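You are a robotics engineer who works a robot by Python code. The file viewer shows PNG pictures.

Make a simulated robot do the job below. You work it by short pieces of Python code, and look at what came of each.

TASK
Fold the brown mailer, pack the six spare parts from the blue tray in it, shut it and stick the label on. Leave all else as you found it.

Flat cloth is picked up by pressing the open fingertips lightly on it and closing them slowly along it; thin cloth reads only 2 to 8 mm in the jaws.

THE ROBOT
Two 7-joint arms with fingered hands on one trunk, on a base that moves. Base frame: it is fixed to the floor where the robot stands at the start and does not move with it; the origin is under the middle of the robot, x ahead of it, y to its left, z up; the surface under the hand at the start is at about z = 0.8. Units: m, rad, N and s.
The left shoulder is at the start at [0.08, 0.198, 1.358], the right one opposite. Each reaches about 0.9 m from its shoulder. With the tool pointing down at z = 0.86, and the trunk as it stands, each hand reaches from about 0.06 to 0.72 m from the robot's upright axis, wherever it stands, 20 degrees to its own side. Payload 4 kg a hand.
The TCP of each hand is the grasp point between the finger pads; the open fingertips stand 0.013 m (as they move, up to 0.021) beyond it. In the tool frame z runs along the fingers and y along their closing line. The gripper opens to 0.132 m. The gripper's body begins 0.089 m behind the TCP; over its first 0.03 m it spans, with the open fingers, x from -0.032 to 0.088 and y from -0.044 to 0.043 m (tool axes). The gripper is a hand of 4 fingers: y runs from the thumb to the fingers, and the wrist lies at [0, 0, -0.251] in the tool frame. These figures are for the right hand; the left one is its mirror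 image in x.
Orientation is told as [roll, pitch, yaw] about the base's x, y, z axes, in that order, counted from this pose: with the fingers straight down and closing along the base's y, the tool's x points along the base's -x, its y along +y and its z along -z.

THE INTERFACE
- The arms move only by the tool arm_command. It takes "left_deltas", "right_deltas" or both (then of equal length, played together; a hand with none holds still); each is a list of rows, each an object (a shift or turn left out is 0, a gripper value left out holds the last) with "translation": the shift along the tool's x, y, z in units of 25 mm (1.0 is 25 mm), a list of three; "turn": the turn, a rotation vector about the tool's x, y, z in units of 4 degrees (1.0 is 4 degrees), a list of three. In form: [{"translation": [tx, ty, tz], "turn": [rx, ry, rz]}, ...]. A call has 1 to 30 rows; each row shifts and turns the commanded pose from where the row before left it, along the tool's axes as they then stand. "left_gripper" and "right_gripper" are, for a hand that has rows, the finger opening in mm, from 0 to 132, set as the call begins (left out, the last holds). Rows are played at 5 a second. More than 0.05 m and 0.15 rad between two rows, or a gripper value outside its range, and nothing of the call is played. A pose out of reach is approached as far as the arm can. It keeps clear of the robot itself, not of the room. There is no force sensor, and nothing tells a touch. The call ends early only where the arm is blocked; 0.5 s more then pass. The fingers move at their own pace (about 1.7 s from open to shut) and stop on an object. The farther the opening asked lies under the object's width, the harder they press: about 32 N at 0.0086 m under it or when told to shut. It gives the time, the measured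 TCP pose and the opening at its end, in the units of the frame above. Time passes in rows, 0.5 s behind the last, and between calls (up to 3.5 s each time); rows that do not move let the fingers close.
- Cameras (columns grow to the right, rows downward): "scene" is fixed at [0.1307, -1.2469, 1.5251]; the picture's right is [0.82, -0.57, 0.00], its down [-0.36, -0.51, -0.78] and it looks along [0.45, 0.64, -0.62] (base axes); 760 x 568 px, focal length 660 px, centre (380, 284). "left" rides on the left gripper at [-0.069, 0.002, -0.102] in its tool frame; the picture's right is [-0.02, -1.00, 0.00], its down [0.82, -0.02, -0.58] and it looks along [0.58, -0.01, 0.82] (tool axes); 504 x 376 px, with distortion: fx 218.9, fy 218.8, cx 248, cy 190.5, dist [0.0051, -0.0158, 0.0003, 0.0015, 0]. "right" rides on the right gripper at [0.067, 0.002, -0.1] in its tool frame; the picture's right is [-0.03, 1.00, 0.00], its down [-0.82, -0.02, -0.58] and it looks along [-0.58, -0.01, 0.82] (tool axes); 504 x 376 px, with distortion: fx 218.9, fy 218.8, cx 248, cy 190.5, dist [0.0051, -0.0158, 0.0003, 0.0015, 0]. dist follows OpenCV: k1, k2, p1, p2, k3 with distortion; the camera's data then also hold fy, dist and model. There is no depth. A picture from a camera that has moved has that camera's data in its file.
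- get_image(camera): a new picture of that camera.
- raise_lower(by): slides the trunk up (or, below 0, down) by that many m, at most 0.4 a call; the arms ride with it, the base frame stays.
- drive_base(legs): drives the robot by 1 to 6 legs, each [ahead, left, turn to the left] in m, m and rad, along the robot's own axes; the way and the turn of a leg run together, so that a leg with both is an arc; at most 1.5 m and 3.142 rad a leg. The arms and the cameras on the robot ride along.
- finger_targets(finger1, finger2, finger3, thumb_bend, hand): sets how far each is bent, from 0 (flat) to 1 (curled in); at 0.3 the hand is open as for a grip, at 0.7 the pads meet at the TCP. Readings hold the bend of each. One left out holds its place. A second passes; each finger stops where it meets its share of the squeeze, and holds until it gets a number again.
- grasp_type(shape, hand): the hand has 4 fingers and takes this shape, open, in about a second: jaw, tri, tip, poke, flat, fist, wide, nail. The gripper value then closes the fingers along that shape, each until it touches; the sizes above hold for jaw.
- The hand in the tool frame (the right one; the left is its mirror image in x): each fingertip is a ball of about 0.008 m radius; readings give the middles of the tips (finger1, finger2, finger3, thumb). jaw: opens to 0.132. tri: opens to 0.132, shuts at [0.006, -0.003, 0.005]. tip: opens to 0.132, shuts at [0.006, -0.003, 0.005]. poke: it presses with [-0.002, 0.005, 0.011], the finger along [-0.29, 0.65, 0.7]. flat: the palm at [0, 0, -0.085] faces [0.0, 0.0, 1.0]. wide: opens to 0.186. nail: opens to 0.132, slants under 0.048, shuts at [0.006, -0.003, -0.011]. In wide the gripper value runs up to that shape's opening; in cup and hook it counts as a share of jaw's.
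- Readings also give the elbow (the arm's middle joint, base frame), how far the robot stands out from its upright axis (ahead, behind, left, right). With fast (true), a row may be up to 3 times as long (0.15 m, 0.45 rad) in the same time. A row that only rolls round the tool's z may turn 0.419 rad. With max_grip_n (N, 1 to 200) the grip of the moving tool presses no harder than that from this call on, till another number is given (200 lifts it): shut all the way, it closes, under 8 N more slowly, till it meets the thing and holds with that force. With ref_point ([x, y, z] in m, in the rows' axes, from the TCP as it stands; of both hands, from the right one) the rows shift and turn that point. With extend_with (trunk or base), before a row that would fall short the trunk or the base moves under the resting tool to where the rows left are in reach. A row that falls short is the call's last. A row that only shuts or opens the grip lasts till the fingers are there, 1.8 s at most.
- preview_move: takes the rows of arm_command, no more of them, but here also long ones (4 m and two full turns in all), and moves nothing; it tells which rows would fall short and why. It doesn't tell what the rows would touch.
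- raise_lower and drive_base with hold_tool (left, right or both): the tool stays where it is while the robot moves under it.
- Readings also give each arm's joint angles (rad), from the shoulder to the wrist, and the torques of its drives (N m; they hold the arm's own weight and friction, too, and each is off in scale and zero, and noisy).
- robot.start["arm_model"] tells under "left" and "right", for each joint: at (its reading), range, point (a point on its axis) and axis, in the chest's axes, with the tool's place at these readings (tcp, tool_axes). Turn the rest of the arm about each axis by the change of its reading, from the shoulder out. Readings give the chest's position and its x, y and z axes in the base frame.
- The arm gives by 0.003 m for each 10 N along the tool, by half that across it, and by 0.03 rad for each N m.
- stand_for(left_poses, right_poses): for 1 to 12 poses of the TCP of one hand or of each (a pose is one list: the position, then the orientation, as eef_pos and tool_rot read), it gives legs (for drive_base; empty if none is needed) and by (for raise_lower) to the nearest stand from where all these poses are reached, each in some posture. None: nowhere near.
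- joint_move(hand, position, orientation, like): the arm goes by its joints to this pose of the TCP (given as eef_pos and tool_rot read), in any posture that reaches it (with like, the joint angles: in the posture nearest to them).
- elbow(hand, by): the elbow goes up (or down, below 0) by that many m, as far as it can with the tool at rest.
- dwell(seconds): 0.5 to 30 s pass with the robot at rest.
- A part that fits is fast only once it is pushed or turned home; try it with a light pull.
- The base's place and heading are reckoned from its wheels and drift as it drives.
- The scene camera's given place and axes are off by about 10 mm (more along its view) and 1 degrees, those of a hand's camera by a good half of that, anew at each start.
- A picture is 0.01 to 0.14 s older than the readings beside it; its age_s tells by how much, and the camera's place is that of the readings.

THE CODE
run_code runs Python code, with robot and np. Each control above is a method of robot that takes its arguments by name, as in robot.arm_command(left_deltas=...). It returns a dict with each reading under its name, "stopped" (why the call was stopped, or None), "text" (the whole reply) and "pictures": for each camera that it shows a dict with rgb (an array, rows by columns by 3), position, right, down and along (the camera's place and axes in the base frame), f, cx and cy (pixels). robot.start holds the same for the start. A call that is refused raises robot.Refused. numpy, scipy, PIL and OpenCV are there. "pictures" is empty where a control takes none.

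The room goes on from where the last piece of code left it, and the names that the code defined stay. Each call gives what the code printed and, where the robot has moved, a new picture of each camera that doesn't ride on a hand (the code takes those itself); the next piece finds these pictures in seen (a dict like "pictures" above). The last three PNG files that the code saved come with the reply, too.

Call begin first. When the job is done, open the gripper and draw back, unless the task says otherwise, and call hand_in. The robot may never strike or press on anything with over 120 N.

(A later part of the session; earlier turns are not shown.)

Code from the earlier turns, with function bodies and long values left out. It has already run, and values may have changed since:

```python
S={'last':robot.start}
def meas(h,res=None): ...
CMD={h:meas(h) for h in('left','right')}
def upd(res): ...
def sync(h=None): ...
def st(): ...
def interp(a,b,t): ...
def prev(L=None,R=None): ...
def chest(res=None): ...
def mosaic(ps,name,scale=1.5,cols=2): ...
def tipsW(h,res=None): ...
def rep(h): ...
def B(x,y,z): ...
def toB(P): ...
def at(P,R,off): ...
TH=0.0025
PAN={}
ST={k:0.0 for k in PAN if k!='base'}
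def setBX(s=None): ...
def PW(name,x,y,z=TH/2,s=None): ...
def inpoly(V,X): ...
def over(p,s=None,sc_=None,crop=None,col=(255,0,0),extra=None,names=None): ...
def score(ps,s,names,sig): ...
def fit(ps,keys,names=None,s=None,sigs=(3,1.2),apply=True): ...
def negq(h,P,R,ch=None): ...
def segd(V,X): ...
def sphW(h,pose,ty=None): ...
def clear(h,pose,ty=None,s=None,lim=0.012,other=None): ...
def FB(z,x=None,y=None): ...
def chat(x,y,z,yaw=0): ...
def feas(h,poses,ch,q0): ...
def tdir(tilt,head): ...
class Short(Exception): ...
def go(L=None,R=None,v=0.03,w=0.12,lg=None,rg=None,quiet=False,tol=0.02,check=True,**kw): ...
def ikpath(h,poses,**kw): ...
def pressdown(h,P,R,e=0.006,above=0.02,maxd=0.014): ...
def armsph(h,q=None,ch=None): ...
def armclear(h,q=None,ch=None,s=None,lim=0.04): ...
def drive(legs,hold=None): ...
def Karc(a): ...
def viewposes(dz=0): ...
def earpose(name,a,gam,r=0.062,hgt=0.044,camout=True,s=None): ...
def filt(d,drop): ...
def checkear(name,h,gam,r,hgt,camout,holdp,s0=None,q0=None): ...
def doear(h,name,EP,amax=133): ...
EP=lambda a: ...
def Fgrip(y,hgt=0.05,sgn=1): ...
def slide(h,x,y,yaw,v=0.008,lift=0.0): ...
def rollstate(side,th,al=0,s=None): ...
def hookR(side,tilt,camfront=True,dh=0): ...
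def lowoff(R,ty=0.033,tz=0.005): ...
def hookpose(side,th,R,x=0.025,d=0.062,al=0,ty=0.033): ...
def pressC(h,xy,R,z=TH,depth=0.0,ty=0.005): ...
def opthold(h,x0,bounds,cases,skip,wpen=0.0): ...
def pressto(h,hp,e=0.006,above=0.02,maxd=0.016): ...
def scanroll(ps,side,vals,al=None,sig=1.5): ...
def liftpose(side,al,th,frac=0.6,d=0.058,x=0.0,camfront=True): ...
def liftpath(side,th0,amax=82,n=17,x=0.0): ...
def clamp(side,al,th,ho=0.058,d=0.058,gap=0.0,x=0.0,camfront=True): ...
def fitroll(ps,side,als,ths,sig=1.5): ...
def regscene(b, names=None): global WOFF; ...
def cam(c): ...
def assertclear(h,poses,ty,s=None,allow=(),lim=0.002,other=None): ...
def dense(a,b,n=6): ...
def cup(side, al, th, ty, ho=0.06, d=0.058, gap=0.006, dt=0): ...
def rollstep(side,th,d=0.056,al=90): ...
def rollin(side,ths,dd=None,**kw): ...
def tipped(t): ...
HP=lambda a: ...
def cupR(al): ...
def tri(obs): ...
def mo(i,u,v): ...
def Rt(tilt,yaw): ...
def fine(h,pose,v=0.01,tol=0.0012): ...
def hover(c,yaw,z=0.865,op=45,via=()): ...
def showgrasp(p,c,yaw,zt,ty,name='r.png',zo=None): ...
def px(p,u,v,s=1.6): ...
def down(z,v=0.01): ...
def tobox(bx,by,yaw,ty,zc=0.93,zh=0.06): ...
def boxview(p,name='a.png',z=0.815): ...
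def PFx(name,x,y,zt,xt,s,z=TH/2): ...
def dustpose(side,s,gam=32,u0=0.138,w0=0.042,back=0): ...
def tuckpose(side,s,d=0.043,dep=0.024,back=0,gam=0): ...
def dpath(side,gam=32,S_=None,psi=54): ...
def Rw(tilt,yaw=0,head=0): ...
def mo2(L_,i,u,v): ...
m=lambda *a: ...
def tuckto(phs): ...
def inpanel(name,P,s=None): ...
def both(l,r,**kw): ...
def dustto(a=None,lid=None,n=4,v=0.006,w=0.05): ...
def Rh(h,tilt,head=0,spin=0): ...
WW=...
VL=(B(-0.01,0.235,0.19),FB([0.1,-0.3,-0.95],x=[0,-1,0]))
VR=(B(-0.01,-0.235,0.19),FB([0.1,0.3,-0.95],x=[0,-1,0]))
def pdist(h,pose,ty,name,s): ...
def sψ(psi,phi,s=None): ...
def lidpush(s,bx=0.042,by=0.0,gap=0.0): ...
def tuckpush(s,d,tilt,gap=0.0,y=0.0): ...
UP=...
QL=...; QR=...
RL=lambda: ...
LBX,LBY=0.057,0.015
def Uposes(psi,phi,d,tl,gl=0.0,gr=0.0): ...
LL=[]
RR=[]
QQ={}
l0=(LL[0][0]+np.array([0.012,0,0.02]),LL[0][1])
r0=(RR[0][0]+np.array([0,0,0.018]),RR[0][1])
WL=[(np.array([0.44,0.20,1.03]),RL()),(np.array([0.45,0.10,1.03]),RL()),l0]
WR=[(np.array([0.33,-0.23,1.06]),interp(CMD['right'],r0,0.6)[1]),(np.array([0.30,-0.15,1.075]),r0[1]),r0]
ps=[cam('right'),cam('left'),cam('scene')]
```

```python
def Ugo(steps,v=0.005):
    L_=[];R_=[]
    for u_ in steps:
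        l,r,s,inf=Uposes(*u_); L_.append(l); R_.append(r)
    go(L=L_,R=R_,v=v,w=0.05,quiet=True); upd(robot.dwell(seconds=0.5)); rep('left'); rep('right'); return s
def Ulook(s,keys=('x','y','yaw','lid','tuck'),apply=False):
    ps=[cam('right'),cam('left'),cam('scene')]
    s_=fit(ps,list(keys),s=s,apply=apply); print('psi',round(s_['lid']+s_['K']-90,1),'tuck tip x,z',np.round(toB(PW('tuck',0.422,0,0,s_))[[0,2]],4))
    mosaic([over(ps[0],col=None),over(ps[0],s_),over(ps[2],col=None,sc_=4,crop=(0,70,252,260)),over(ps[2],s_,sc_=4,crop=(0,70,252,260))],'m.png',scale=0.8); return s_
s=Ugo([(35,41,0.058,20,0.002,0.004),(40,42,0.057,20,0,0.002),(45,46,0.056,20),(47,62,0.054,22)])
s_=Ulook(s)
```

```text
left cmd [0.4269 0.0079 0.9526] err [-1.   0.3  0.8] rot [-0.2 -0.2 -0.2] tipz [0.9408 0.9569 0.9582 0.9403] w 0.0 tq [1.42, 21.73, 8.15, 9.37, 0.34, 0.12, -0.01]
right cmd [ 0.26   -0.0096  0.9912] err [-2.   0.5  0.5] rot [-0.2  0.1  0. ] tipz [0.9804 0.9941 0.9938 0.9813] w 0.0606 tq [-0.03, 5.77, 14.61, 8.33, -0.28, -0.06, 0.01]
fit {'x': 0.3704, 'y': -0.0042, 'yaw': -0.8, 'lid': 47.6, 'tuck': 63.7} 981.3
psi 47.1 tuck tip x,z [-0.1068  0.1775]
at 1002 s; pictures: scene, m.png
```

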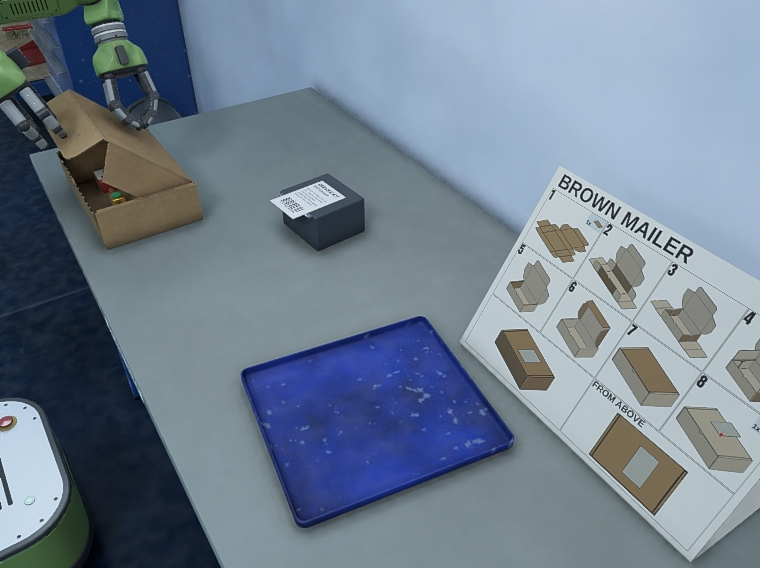

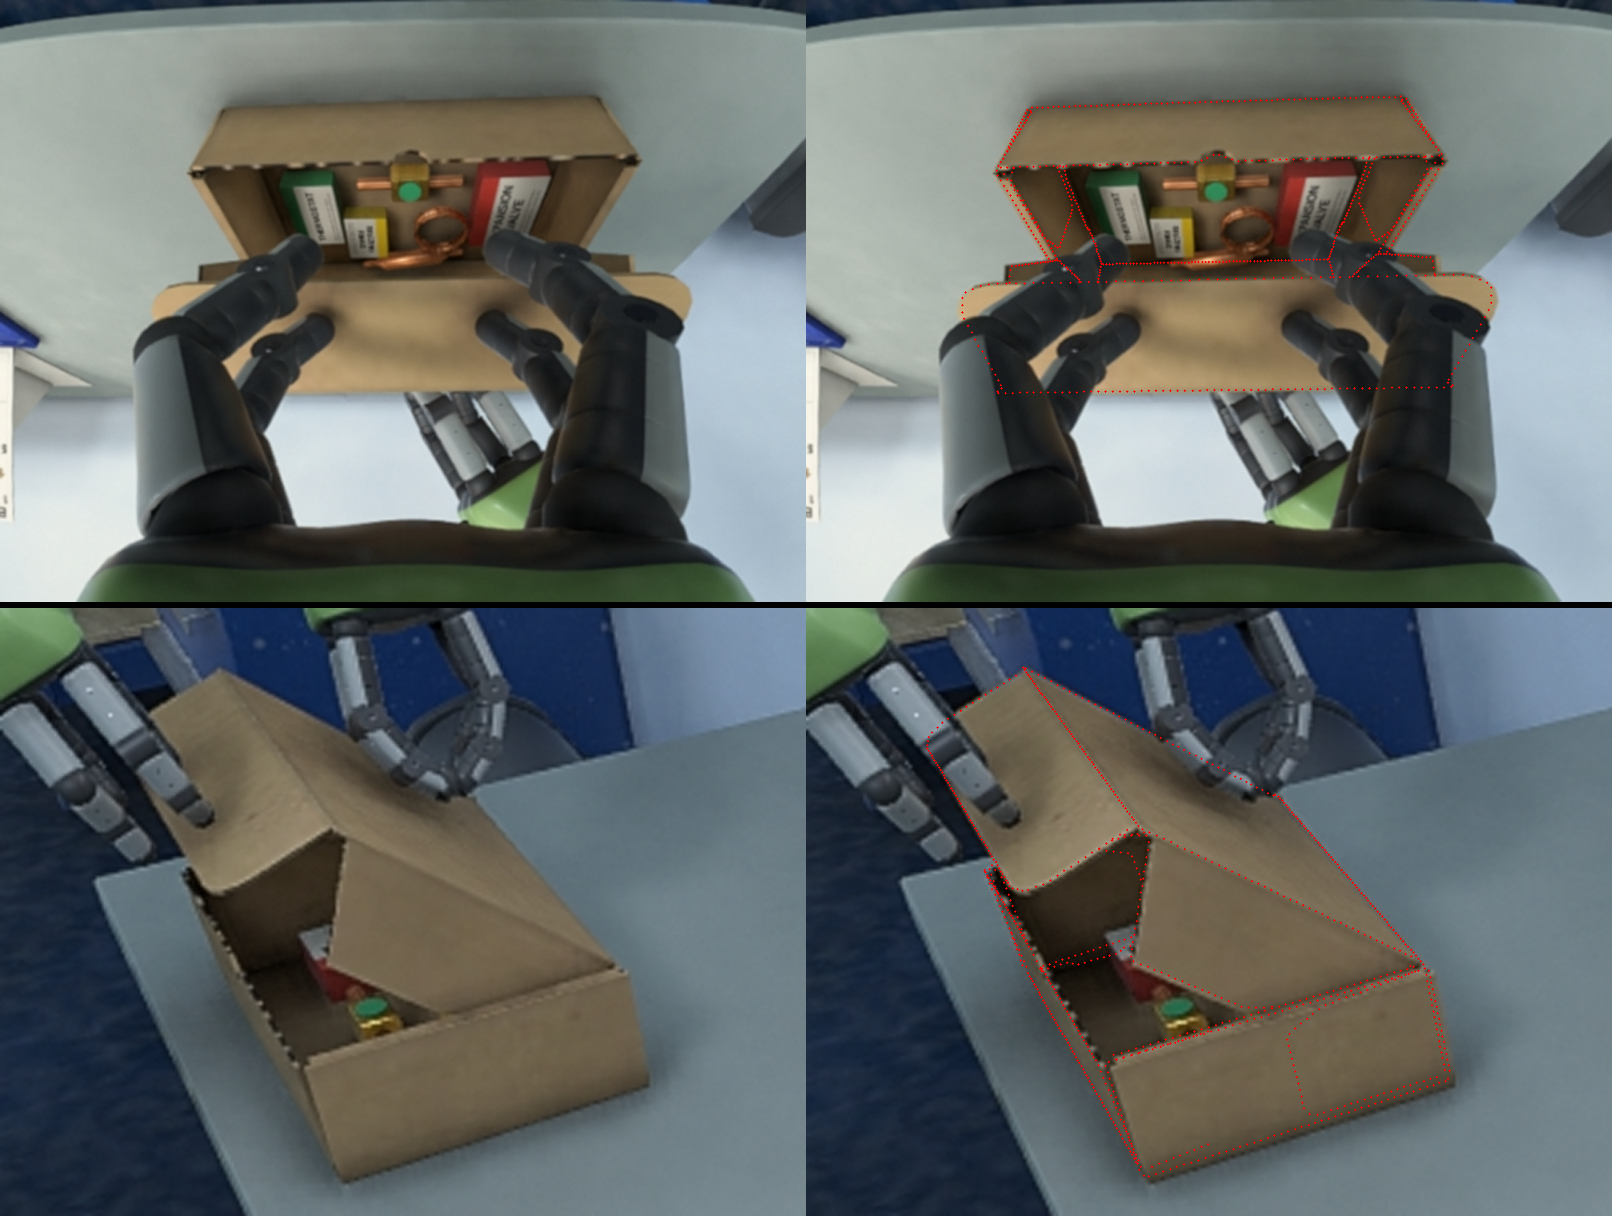

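```python
s=Ugo([(48.5,71,0.053,24),(50,80,0.052,27),(52,88,0.052,30),(54,95,0.052,32),(57,100,0.052,35)])
s_=Ulook(s)
```

```text
left cmd [0.4269 0.0079 0.9336] err [0.6 0.3 1.3] rot [-0.2 -0.2 -0.2] tipz [0.9223 0.9384 0.9397 0.9218] w 0.0 tq [1.19, 21.9, 8.05, 8.9, 0.28, 0.12, 0.03]
right cmd [ 0.2669 -0.0097  0.927 ] err [-2.1 -0.8  1. ] rot [-0.1 -0.   0. ] tipz [0.9137 0.9346 0.9342 0.9147] w 0.0605 tq [0.4, 4.11, 12.93, 8.84, -0.38, 0.07, -0.06]
fit {'x': 0.3917, 'y': -0.0048, 'yaw': -0.5, 'lid': 64.5, 'tuck': 93.8} 712.8
psi 64.0 tuck tip x,z [-0.0757  0.0917]
at 1006 s; pictures: scene, m.png
```

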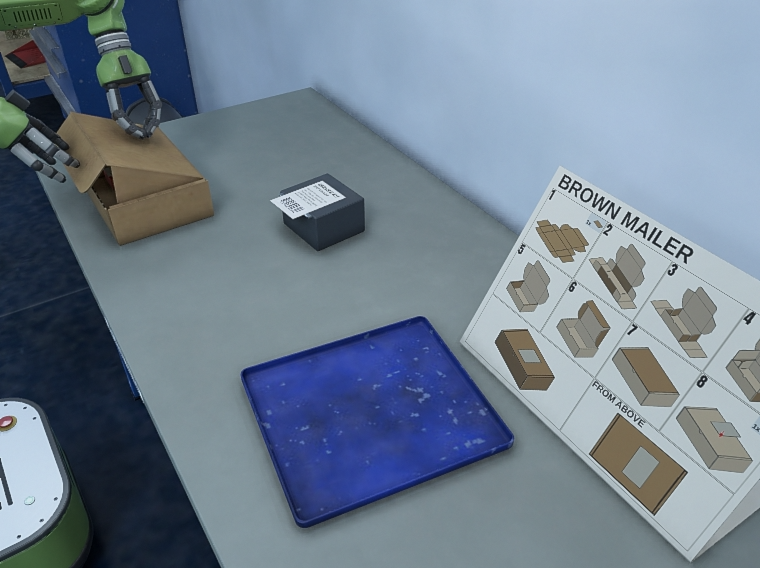

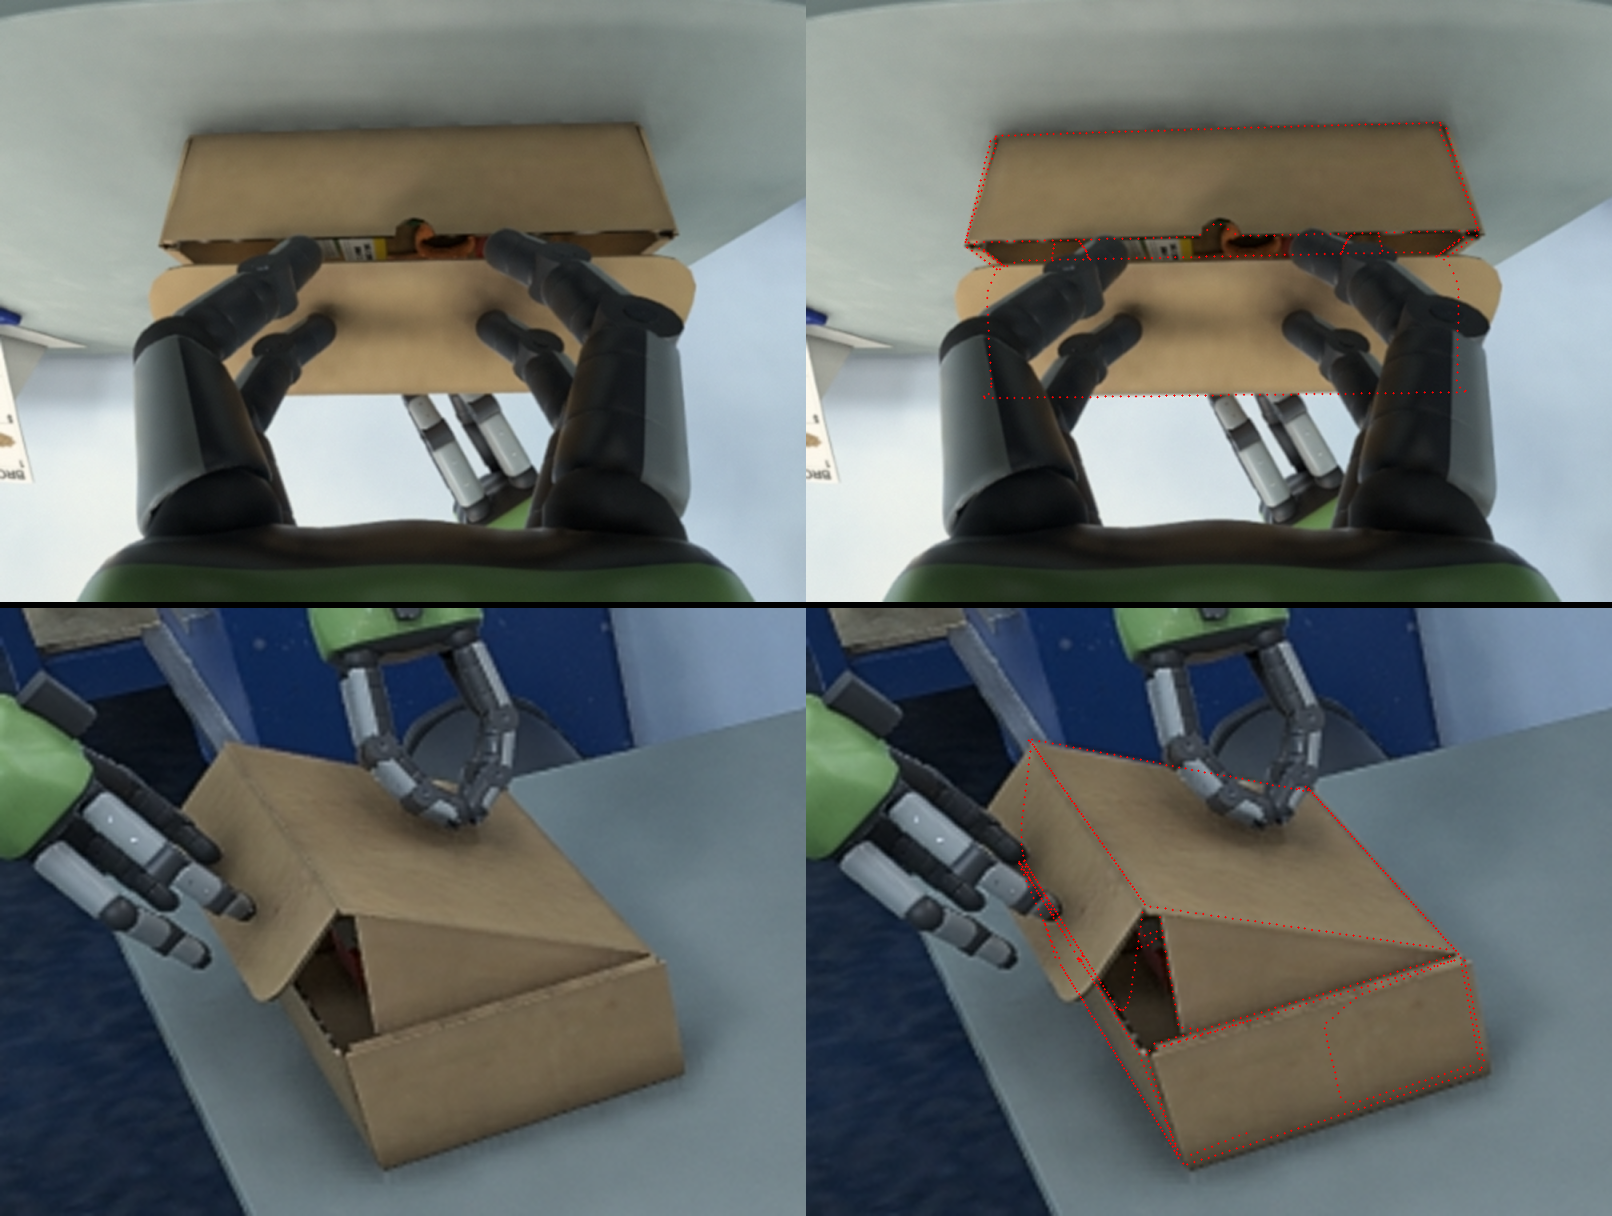

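```python
ps=[cam('right'),cam('left'),cam('scene')]
s1={**s_}
best=max(((score(ps,{**s1,'lid':l,'tuck':t},None,3),l,t) for l in range(58,68,1) for t in range(64,92,3))); print(best)
s1.update(lid=best[1],tuck=best[2])
s1=fit(ps,['x','y','yaw','K','lid','tuck'],s=s1); print('psi',ST['lid']+ST['K']-90,'tip',toB(PW('tuck',0.422,0,0)))
print(np.round(inpanel('tuck',tipsW('right')),4)); print(pdist('left',meas('left'),0.006,'lid',ST))
def backstop(R,ty,bz=0.045,by=0.0,gap=0.0,s=None):
    s=s or ST; x=0.17
    for _ in range(60):
        d=min(pdist('left',(B(x,by,bz),R),ty,k,s)[0] for k in('K','lid')); x-=(d-gap)*0.9
        if abs(d-gap)<5e-5: break
    return (B(x,by,bz),R)
for zt in([0,-0.47,-0.88],[0.15,-0.47,-0.87],[0.25,-0.55,-0.8]):
    R=FB(zt,x=[0,-1,0])
    for bz in(0.045,0.06):
        g=backstop(R,0.006,bz); print(zt,bz,np.round(g[0],3),clear('left',g,0.006,lim=0.012),[(dx,cz,negq('left',*g,chat(-0.167+dx,-0.008,cz)) is not None) for dx,cz in((0.0,1.3),(0.05,1.33))])
mosaic([over(ps[0]),over(ps[2],sc_=4,crop=(0,70,252,260))],'m.png',scale=0.8)
```

```text
(np.float64(943.8447568332238), 65, 67)
fit {'x': 0.3908, 'y': -0.0047, 'yaw': -0.3, 'K': 88.5, 'lid': 65.9, 'tuck': 68.6} 828.3
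psi 64.38059963958443 tip [-1.22173408e-01 -4.18121944e-21  1.08788796e-01]
[[ 0.4299  0.0313 -0.0141]
 [ 0.3939  0.0311 -0.0091]
 [ 0.3948 -0.045  -0.0093]
 [ 0.4292 -0.0451 -0.0147]]
(np.float64(0.0025687989825702367), np.str_('f0T'), array([ 0.24523297,  0.02719254, -0.0105688 ]))
[0, -0.47, -0.88] 0.045 [ 0.535 -0.006  0.845] {'K': 'f0m 0', 'lid': 'f0p 2'} [(0.0, 1.3, False), (0.05, 1.33, True)]
[0, -0.47, -0.88] 0.06 [ 0.533 -0.006  0.86 ] {'K': 'f0m 0', 'lid': 'f0m 0'} [(0.0, 1.3, False), (0.05, 1.33, True)]
[0.15, -0.47, -0.87] 0.045 [ 0.542 -0.006  0.845] {'K': 'f1m 0', 'lid': 'f1m 0'} [(0.0, 1.3, True), (0.05, 1.33, True)]
[0.15, -0.47, -0.87] 0.06 [ 0.539 -0.006  0.86 ] {'K': 'f0m 0', 'lid': 'f0m 0'} [(0.0, 1.3, True), (0.05, 1.33, True)]
[0.25, -0.55, -0.8] 0.045 [ 0.547 -0.006  0.845] {'K': 'f1p 0', 'lid': 'f1p 0'} [(0.0, 1.3, True), (0.05, 1.33, True)]
[0.25, -0.55, -0.8] 0.06 [ 0.541 -0.006  0.86 ] {'K': 'f0p 0', 'lid': 'f0p 0'} [(0.0, 1.3, True), (0.05, 1.33, True)]
at 1006 s; pictures: m.png
```

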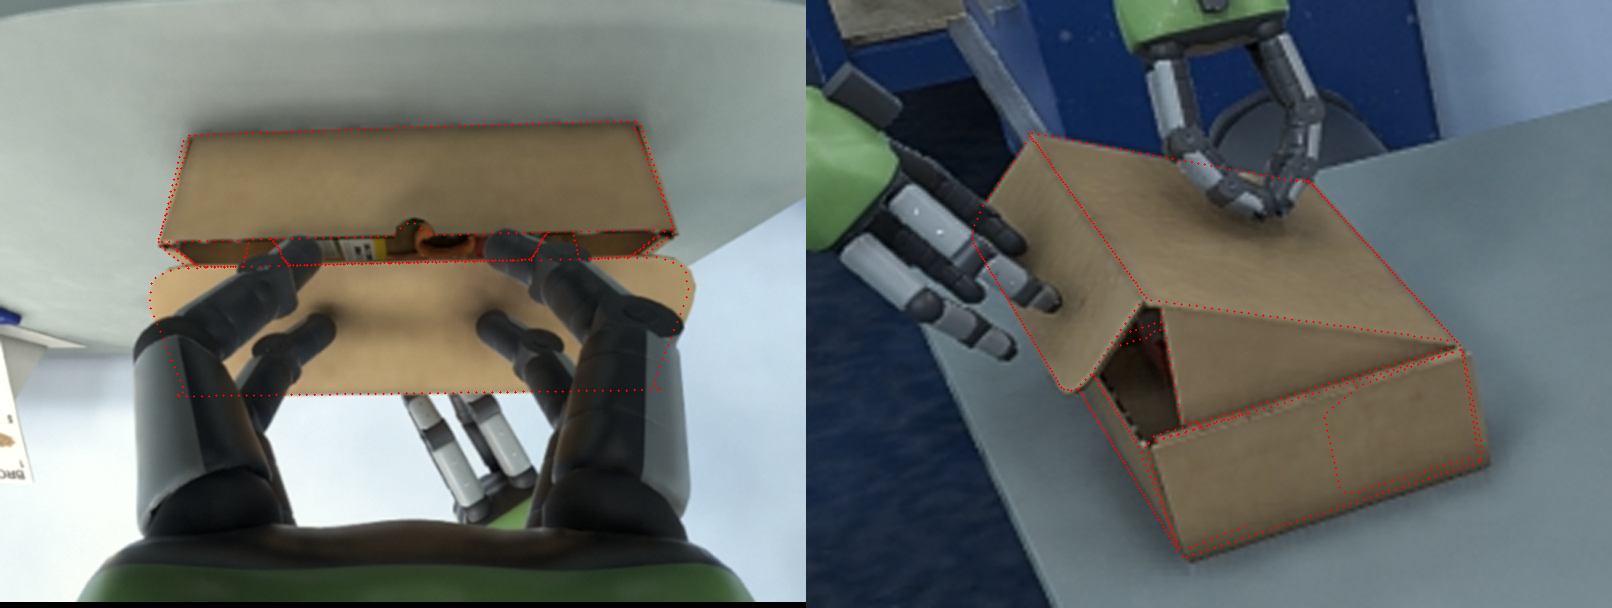

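```python
Rb_=FB([0.15,-0.47,-0.87],x=[0,-1,0]); g=backstop(Rb_,0.006,0.05,by=-0.012,gap=0.004)
p1,R1=CMD['left']
go(L=(p1+np.array([0.02,0,0.03]),R1),v=0.012,quiet=True)
print(feas('right',[CMD['right']]+RR[5:],chat(-0.167,-0.008,1.29),S['last']['right_joint angles'])[:2])
r_=upd(robot.raise_lower(by=-0.12,hold_tool='both')); print(r_['chest position'],[l for l in r_['text'].split('\n') if 'short' in l]); rep('left'); rep('right')
W=[(np.array([g[0][0]+0.008,g[0][1],0.95]),Rb_),(g[0]+np.array([0.008,0,0]),Rb_),g]
W_=[CMD['left']]+W; allp=sum([dense(W_[i],W_[i+1],7) for i in range(3)],[]); assertclear('left',allp,0.006,lim=0.002)
t=prev(L=W)
```

```text
(np.float64(1.157208941198915e-08), array([1.1033793 , 0.36756628, 0.3626012 , 1.09053883, 2.68224652,
       1.01338909, 2.6957091 ]))
[-0.1682, -0.0082, 1.3466] []
left cmd [0.4469 0.0079 0.9636] err [-0.9  0.6  1.6] rot [-0.2 -0.2 -0.2] tipz [0.9526 0.9687 0.97   0.9521] w 0.0 tq [0.68, 22.72, 8.21, 9.0, 0.27, 0.14, -0.02]
right cmd [ 0.2669 -0.0097  0.927 ] err [-2.1 -1.   1.4] rot [-0.1 -0.   0.2] tipz [0.9141 0.935  0.9346 0.9151] w 0.06 tq [-0.02, 4.93, 12.96, 8.46, -0.49, 0.13, 0.01]
left hand would fall short: row 2, 3 (row 2: the arm is stretched; short by 0.057 m and 0.0 rad; the last pose is in reach with the trunk moved by -0.05 m; with extend_with the robot looks for a place from which the rows are in reach)
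left fingertips at the last pose, as now bent (base frame): [[0.543, -0.004, 0.84], [0.539, -0.036, 0.857], [0.548, -0.036, 0.858], [0.552, -0.003, 0.842]]
at 1010 s; pictures: scene
```

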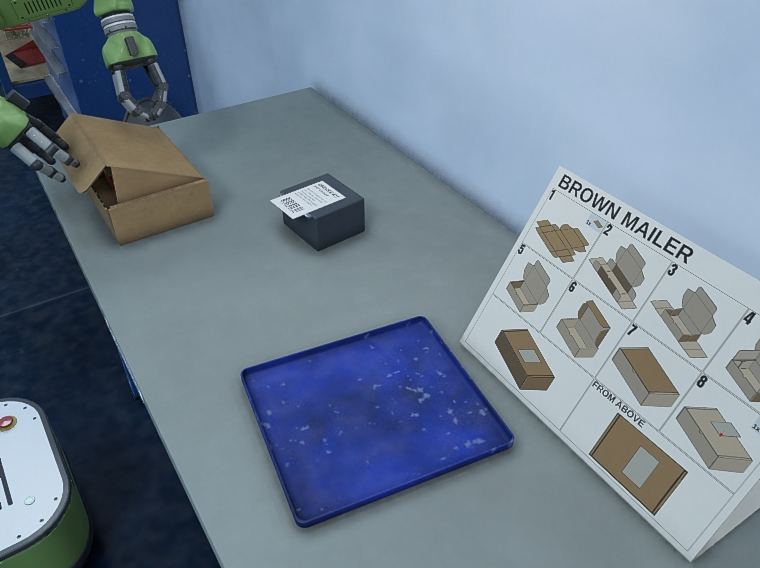

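```python
print(r_['text'][:400])
C0=dict(CMD)
drive([[0.04,0,0]],hold='both')
r_=upd(robot.raise_lower(by=-0.05,hold_tool='both')); print(r_['chest position'],r_['text'][:200]); sync()
print({h:np.round((CMD[h][0]-C0[h][0])*1000,1) for h in CMD}); st()
upd(robot.dwell(seconds=0.5))
ps=[cam('right'),cam('left')]
fit(ps,['x','y','yaw','lid','tuck']); regscene(cam('scene'))
g=backstop(Rb_,0.006,0.05,by=-0.012,gap=0.004)
W=[(np.array([g[0][0]+0.008,g[0][1],0.95]),Rb_),(g[0]+np.array([0.008,0,0]),Rb_),g]
t=prev(L=W)
```

```text
clock: 1010.1
left_eef_pos: [0.446, 0.0085, 0.9652]
left_tool_rot: [-0.004, 0.494, 1.553]
left_grip_width: 0.0
left_shape: jaw
left_bend: [0.72, 0.71, 0.72, 0.71]
left_fingertips: [[-0.0177, 0.0041, 0.0048], [0.0179, 0.0048, 0.0056], [0.0182, -0.0038, 0.0044], [-0.0194, -0.0054, 0.0044]]
left_joint angles: [-0.12, 0.379, 0.941, 0.384, 1.155, -2.005, -2.328]
left_joint torques: [0.68, 22.72, 8.21, 
base [-0.1297, -0.007, -0.001] [-0.1296, -0.0082, 1.3459] []
[-0.1292, -0.0071, 1.3101] clock: 1013.5
left_eef_pos: [0.4445, 0.009, 0.9664]
left_tool_rot: [-0.004, 0.494, 1.555]
left_grip_width: 0.0
left_shape: jaw
left_bend: [0.72, 0.71, 0.72, 0.71]
left_fingertips: [[-0.0177, 0.0041, 0
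{'left': array([-2.4,  1.1,  2.8]), 'right': array([-1.8, -0.2,  2.9])}
left [0.4445 0.009  0.9664] rpy [-0.2 28.3 89.1] err mm [0. 0. 0.] deg [0. 0. 0.] grip 0.0 q [-0.13  0.15  1.2   0.49  1.26 -2.18 -2.15]
right [ 0.2651 -0.0099  0.9299] rpy [ -0.  -35.   -0.5] err mm [0. 0. 0.] deg [0. 0. 0.] grip 0.0602 q [-0.86 -0.79  1.1   1.68  0.16 -1.91 -0.18]
fit {'x': 0.3931, 'y': -0.0038, 'yaw': -0.4, 'lid': 68.0, 'tuck': 54.0} 517.9
fit {'x': 0.3953, 'y': -0.009, 'yaw': -0.9} 361.0
scene offset [-0.0049 -0.0006  0.    ]
every row is in reach
left fingertips at the last pose, as now bent (base frame): [[0.547, -0.004, 0.836], [0.543, -0.035, 0.853], [0.552, -0.035, 0.854], [0.556, -0.002, 0.838]]
at 1014 s; pictures: scene
```

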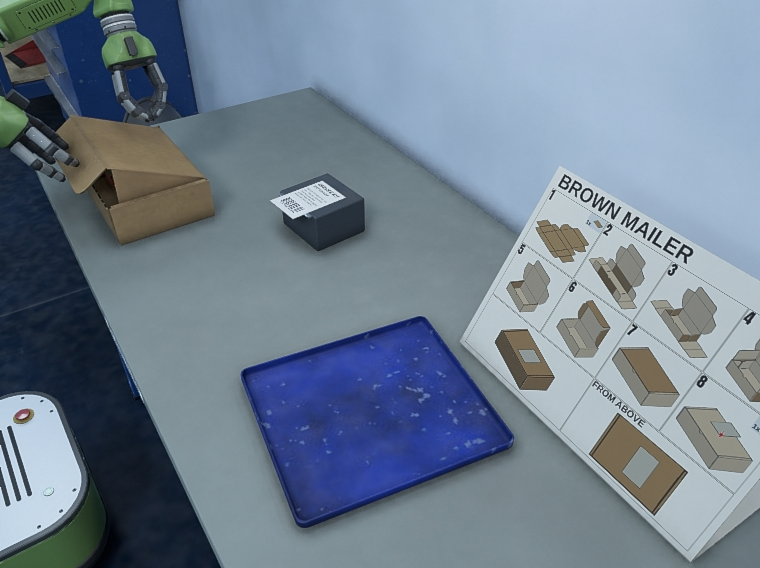

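```python
W_=[CMD['left']]+W; assertclear('left',sum([dense(W_[i],W_[i+1],7) for i in range(3)],[]),0.006,lim=0.002)
go(L=W[:2],v=0.015,quiet=True); go(L=W[2],v=0.005,quiet=True); rep('left')
p2,R2=CMD['right']
go(R=[(p2+np.array([0.0,0,0.03]),Rt(28,0)),(p2+np.array([0.0,0,0.075]),Rt(22,0))],v=0.004,quiet=True); upd(robot.dwell(seconds=1))
ps=[cam('right'),cam('left'),cam('scene')]
best=max(((score(ps,{**ST,'lid':l,'tuck':t},None,3),l,t) for l in range(40,68,2) for t in range(36,60,4))); print(best)
ST.update(lid=best[1],tuck=best[2]); fit(ps,['x','y','yaw','lid','tuck'])
print(np.round(inpanel('tuck',tipsW('right')),4),pdist('left',meas('left'),0.006,'K',ST))
mosaic([over(ps[0]),over(ps[1]),over(ps[2],col=None,sc_=4,crop=(0,70,252,260)),over(ps[2],sc_=4,crop=(0,70,252,260))],'m.png',scale=0.8)
```

```text
left cmd [ 0.5467 -0.0169  0.85  ] err [1.3 0.1 0.4] rot [-0.1 -0.  -0.1] tipz [0.8373 0.853  0.8557 0.8385] w 0.0 tq [1.04, 26.51, 7.84, 8.86, 0.29, 0.09, -0.02]
(np.float64(829.1009914345568), 66, 40)
fit {'x': 0.3926, 'y': -0.0038, 'yaw': -0.6, 'lid': 65.3, 'tuck': 49.3} 753.9
[[ 0.4049  0.0303 -0.0592]
 [ 0.369   0.0302 -0.0601]
 [ 0.369  -0.0456 -0.059 ]
 [ 0.4042 -0.0462 -0.0611]] (np.float64(0.00596744890256569), np.str_('f1m'), array([ 0.177569  , -0.00838582, -0.01586879]))
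at 1024 s; pictures: scene, m.png
```

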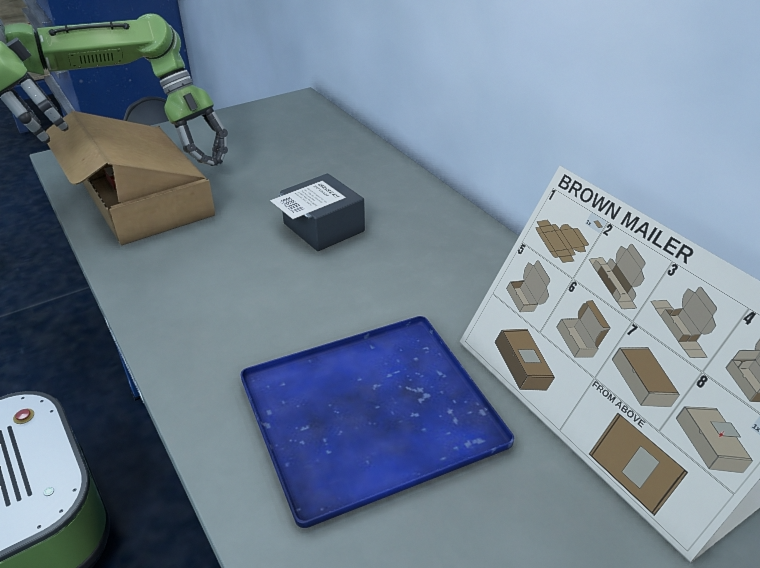

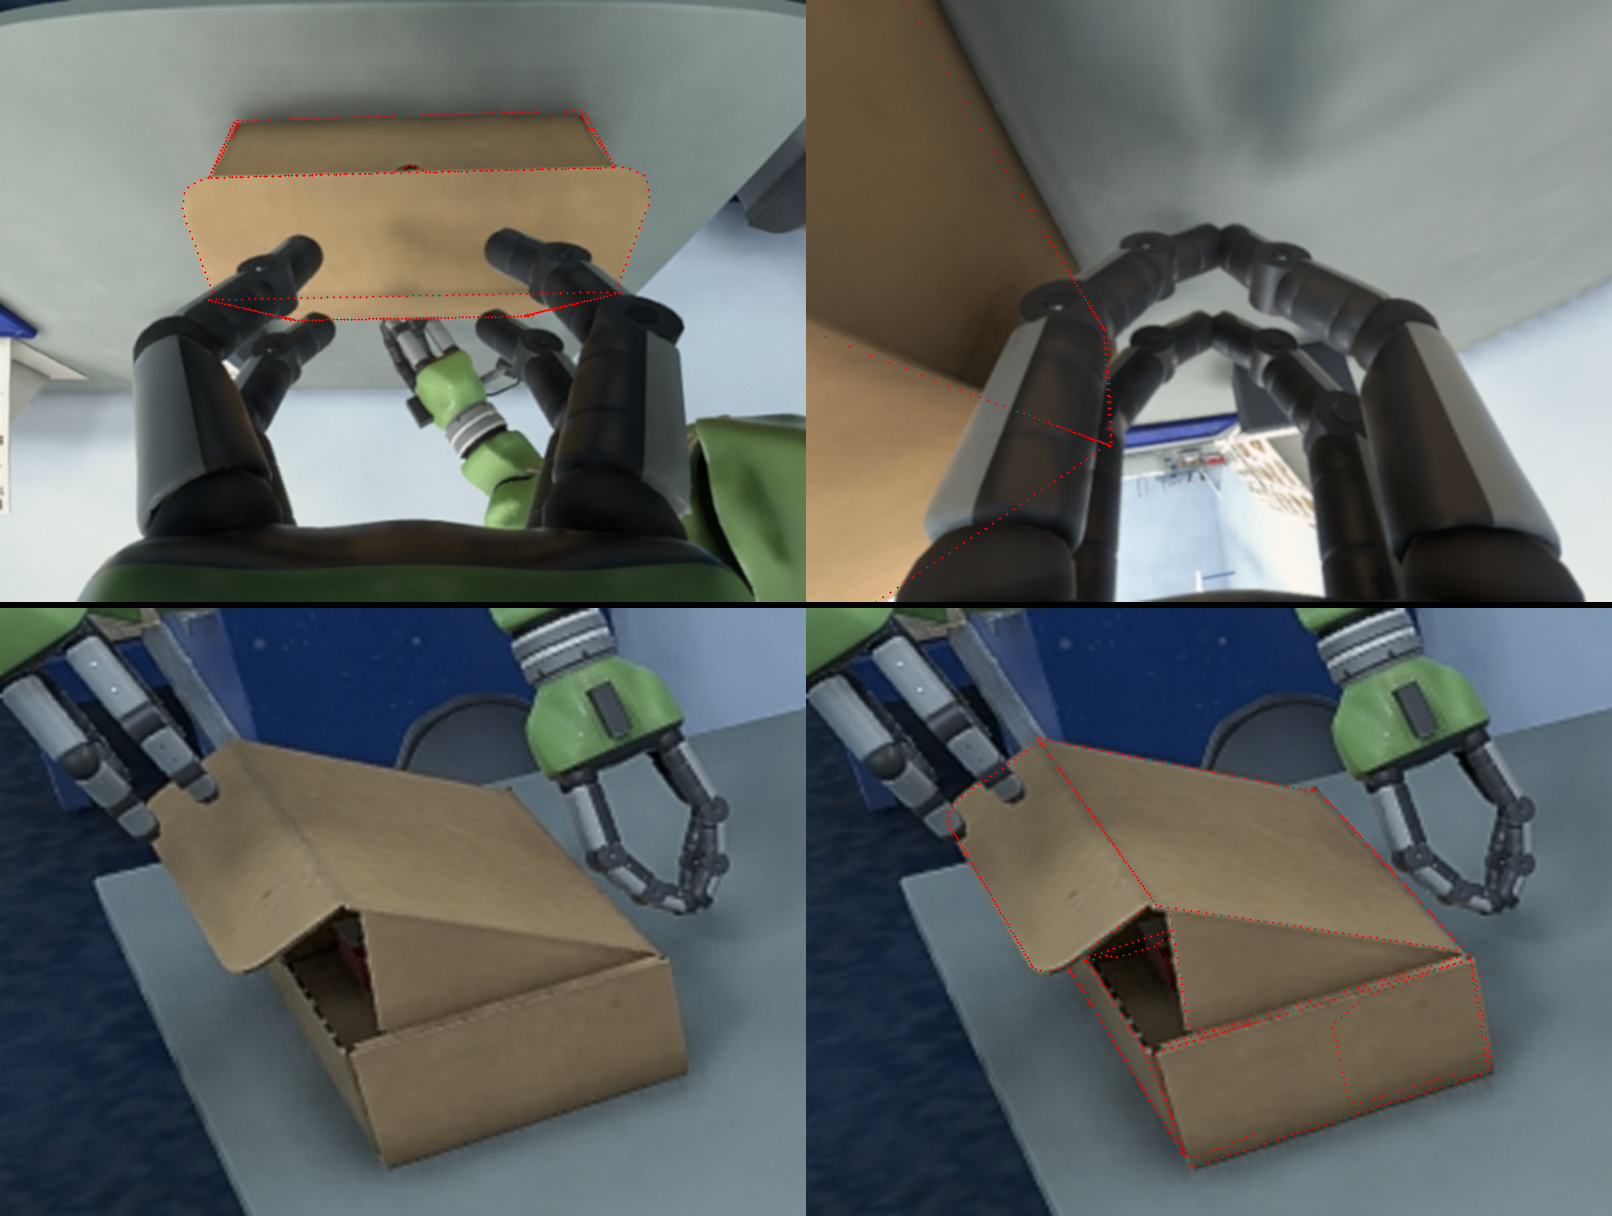

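```python
p1,R1=CMD['left']
psi=ST['lid']+ST['K']-90; print(psi)
def Tgo(steps,L=None,v=0.005):
    R_=[]
    for ps_,phi,d,tl,gap in steps:
        s=sψ(ps_,phi); R_.append(tuckpush(s,d,tl,gap,y=-0.005)); c=filt(clear('right',R_[-1],0.038,s,lim=0.008),['tuck'])
        if c: print(ps_,phi,c)
    go(R=R_,L=L,v=v,w=0.05,quiet=True); upd(robot.dwell(seconds=0.5)); rep('left'); rep('right'); return s
Tgo([(psi,49,0.056,22,0.02)],L=(p1+np.array([-0.006,0,0]),R1),v=0.012)
s=Tgo([(psi,49,0.056,22,0.0),(psi-0.3,60,0.056,25,0),(psi-0.8,72,0.056,29,0),(psi-1.5,85,0.056,33,0)])
s_=Ulook(s)
```

```text
63.80665246107691
left cmd [ 0.5407 -0.0169  0.85  ] err [ 2.2 -0.6 -0.2] rot [-0.1  0.1 -0.2] tipz [0.8367 0.8524 0.8551 0.8379] w 0.0 tq [1.06, 24.74, 8.21, 9.16, 0.29, 0.14, 0.02]
right cmd [ 0.2435 -0.0073  0.9621] err [ 0.5  0.  -1.2] rot [0.  0.1 0.2] tipz [0.9485 0.9634 0.9623 0.9504] w 0.0602 tq [-0.16, 4.06, 14.62, 8.38, -0.13, -0.13, -0.07]
left cmd [ 0.5407 -0.0169  0.85  ] err [ 2.2 -0.8 -0. ] rot [-0.1  0.2 -0.3] tipz [0.8369 0.8526 0.8553 0.8381] w 0.0 tq [0.71, 23.82, 7.42, 8.49, 0.36, -0.11, 0.06]
right cmd [ 0.2713 -0.0076  0.9154] err [-3.7  1.  -0. ] rot [0.  0.1 0.1] tipz [0.9006 0.9215 0.922  0.9024] w 0.06 tq [0.09, 4.25, 13.45, 8.62, -0.34, 0.26, 0.0]
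fit {'x': 0.3977, 'y': -0.0047, 'yaw': -0.4, 'lid': 69.1, 'tuck': 69.4} 691.3
psi 67.6 tuck tip x,z [-0.1176  0.096 ]
at 1029 s; pictures: scene, m.png
```

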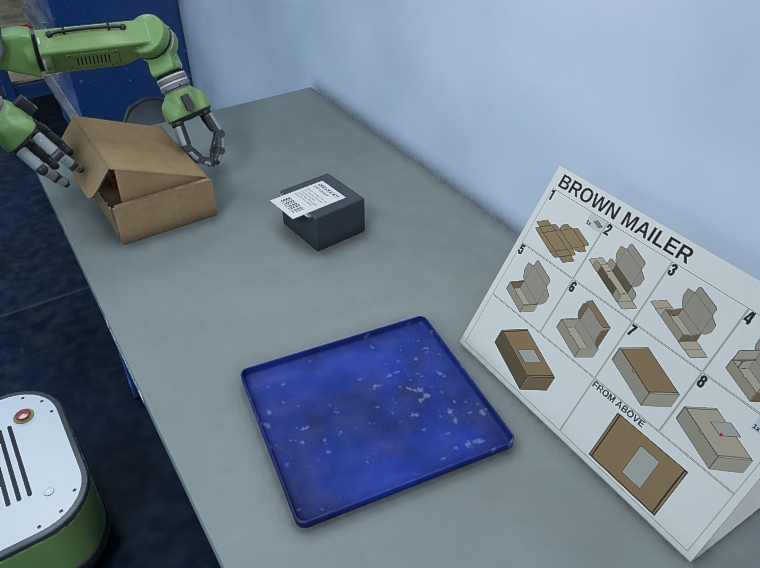

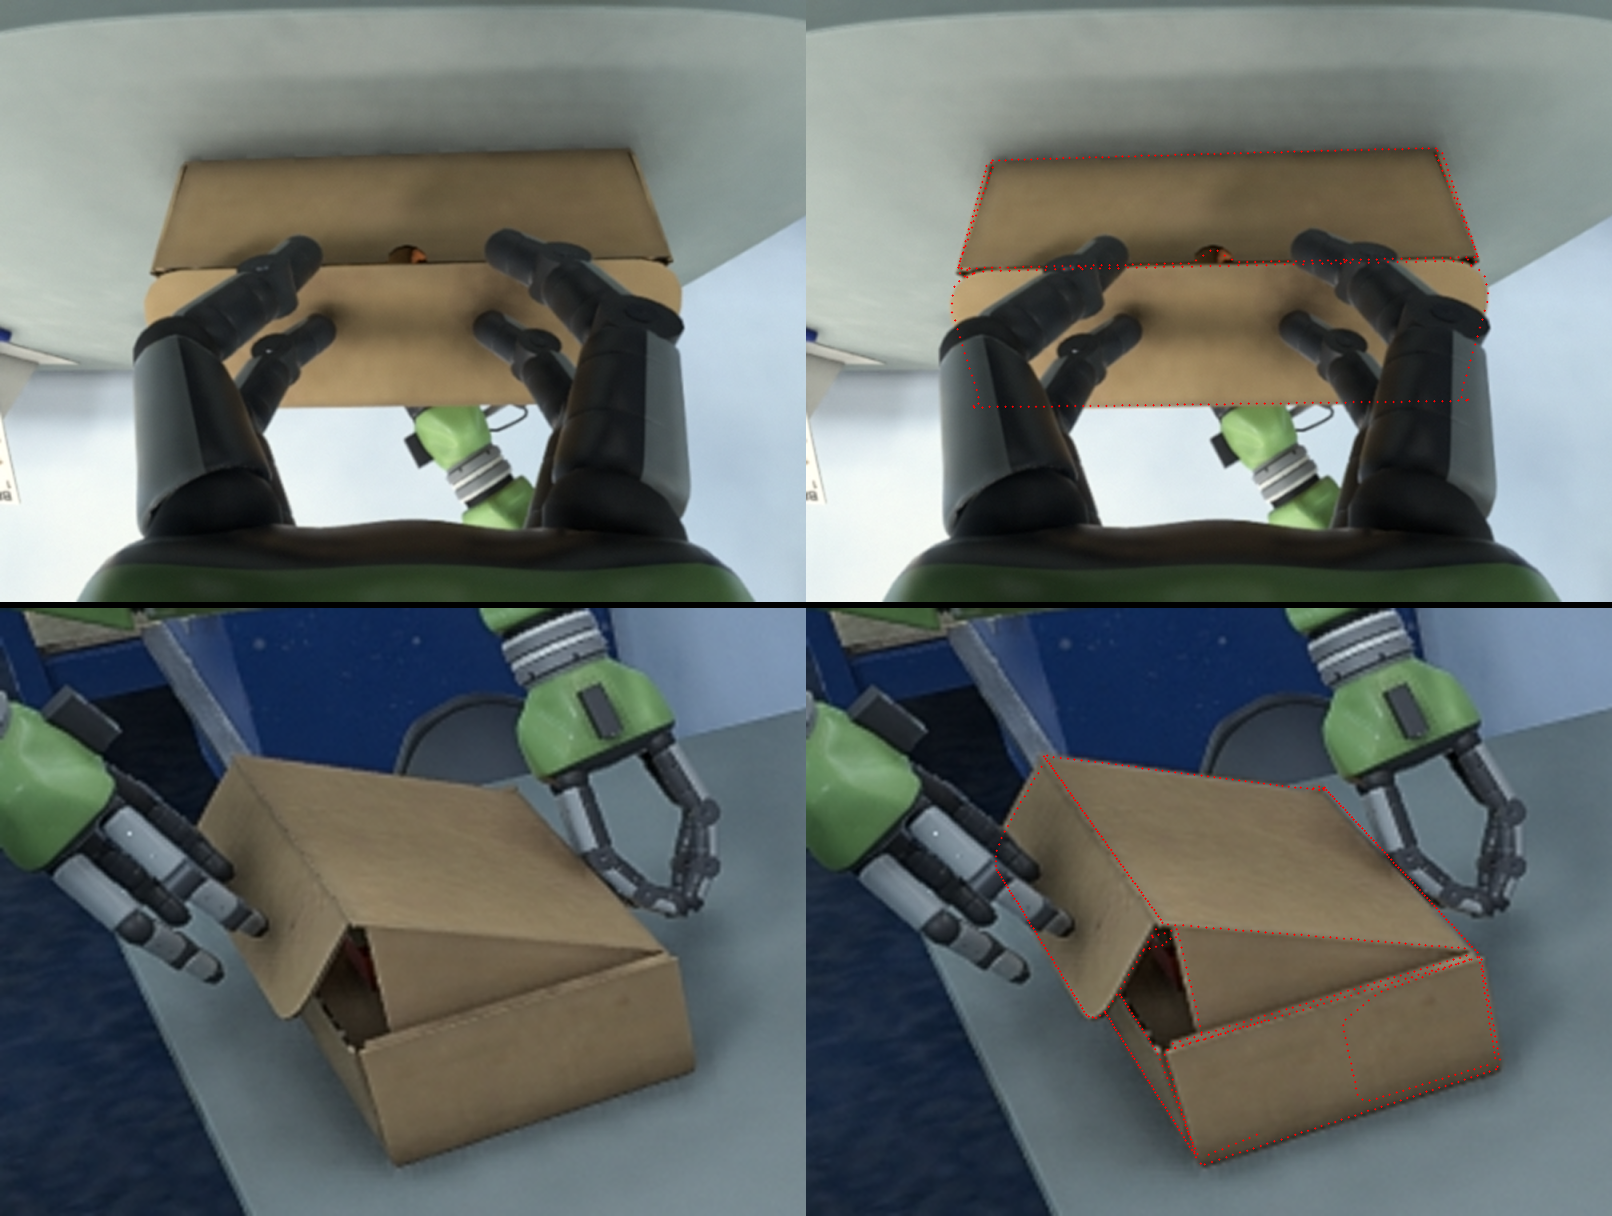

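```python
ST.update(s_); setBX()
Q=inpanel('tuck',tipsW('right')); print(np.round(Q,4),pdist('left',meas('left'),0.006,'K',ST))
def Tstep(dpsi,dphi,tl,v=0.004,n=3):
    # move the contact point as the model says, relative to the measured state
    Q=inpanel('tuck',tipsW('right'))[[1,2]].mean(0); s0=dict(ST); c0=at(np.zeros(3),CMD['right'][1],np.array([-0.018,0,0.005]))[0]
    base=CMD['right'][0]-c0; W=[]; R0=CMD['right'][1]
    for t in np.linspace(0,1,n+1)[1:]:
        s={**s0,'lid':s0['lid']+dpsi*t,'tuck':s0['tuck']+dphi*t}; dP=PW('tuck',*Q,s)-PW('tuck',*Q,s0)
        R=interp((base,R0),(base,Rt(tl,0)),t)[1]; W.append(at(base+dP,R,np.array([-0.018,0,0.005])))
    print('shift mm',np.round(dP*1000,1),filt(clear('right',W[-1],0.038,s,lim=0.01),['tuck']))
    go(R=W,v=v,w=0.05,quiet=True); upd(robot.dwell(seconds=0.5)); rep('left'); rep('right'); return s
s=Tstep(-4.5,14,33)
s_=Ulook(s,apply=True); print(np.round(inpanel('tuck',tipsW('right')),4))
```

```text
[[ 0.4312  0.0351 -0.0166]
 [ 0.3966  0.0347 -0.0101]
 [ 0.3956 -0.0402 -0.0099]
 [ 0.4303 -0.0414 -0.0184]] (np.float64(-0.0026836630433055677), np.str_('f1m'), array([ 0.17745916, -0.00880939, -0.00550959]))
shift mm [10.8 -0.1  6.6] {}
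left cmd [ 0.5407 -0.0169  0.85  ] err [ 1.9 -0.5  0.4] rot [-0.1  0.2 -0.4] tipz [0.8373 0.8531 0.8557 0.8385] w 0.0 tq [-0.11, 23.42, 7.36, 7.82, 0.35, -0.3, 0.08]
right cmd [ 0.282  -0.0077  0.922 ] err [-1.6  2.2  0.4] rot [ 0.   0.1 -0. ] tipz [0.9076 0.9284 0.9286 0.9094] w 0.0606 tq [1.73, 4.53, 13.5, 8.84, -0.73, 0.23, 0.0]
fit {'x': 0.398, 'y': -0.0039, 'yaw': -0.3, 'lid': 67.8, 'tuck': 78.8} 726.6
psi 66.3 tuck tip x,z [-0.1133  0.0929]
[[ 0.4187  0.0357 -0.0209]
 [ 0.3853  0.0367 -0.0094]
 [ 0.3849 -0.0416 -0.009 ]
 [ 0.4177 -0.0407 -0.0226]]
at 1031 s; pictures: scene, m.png
```

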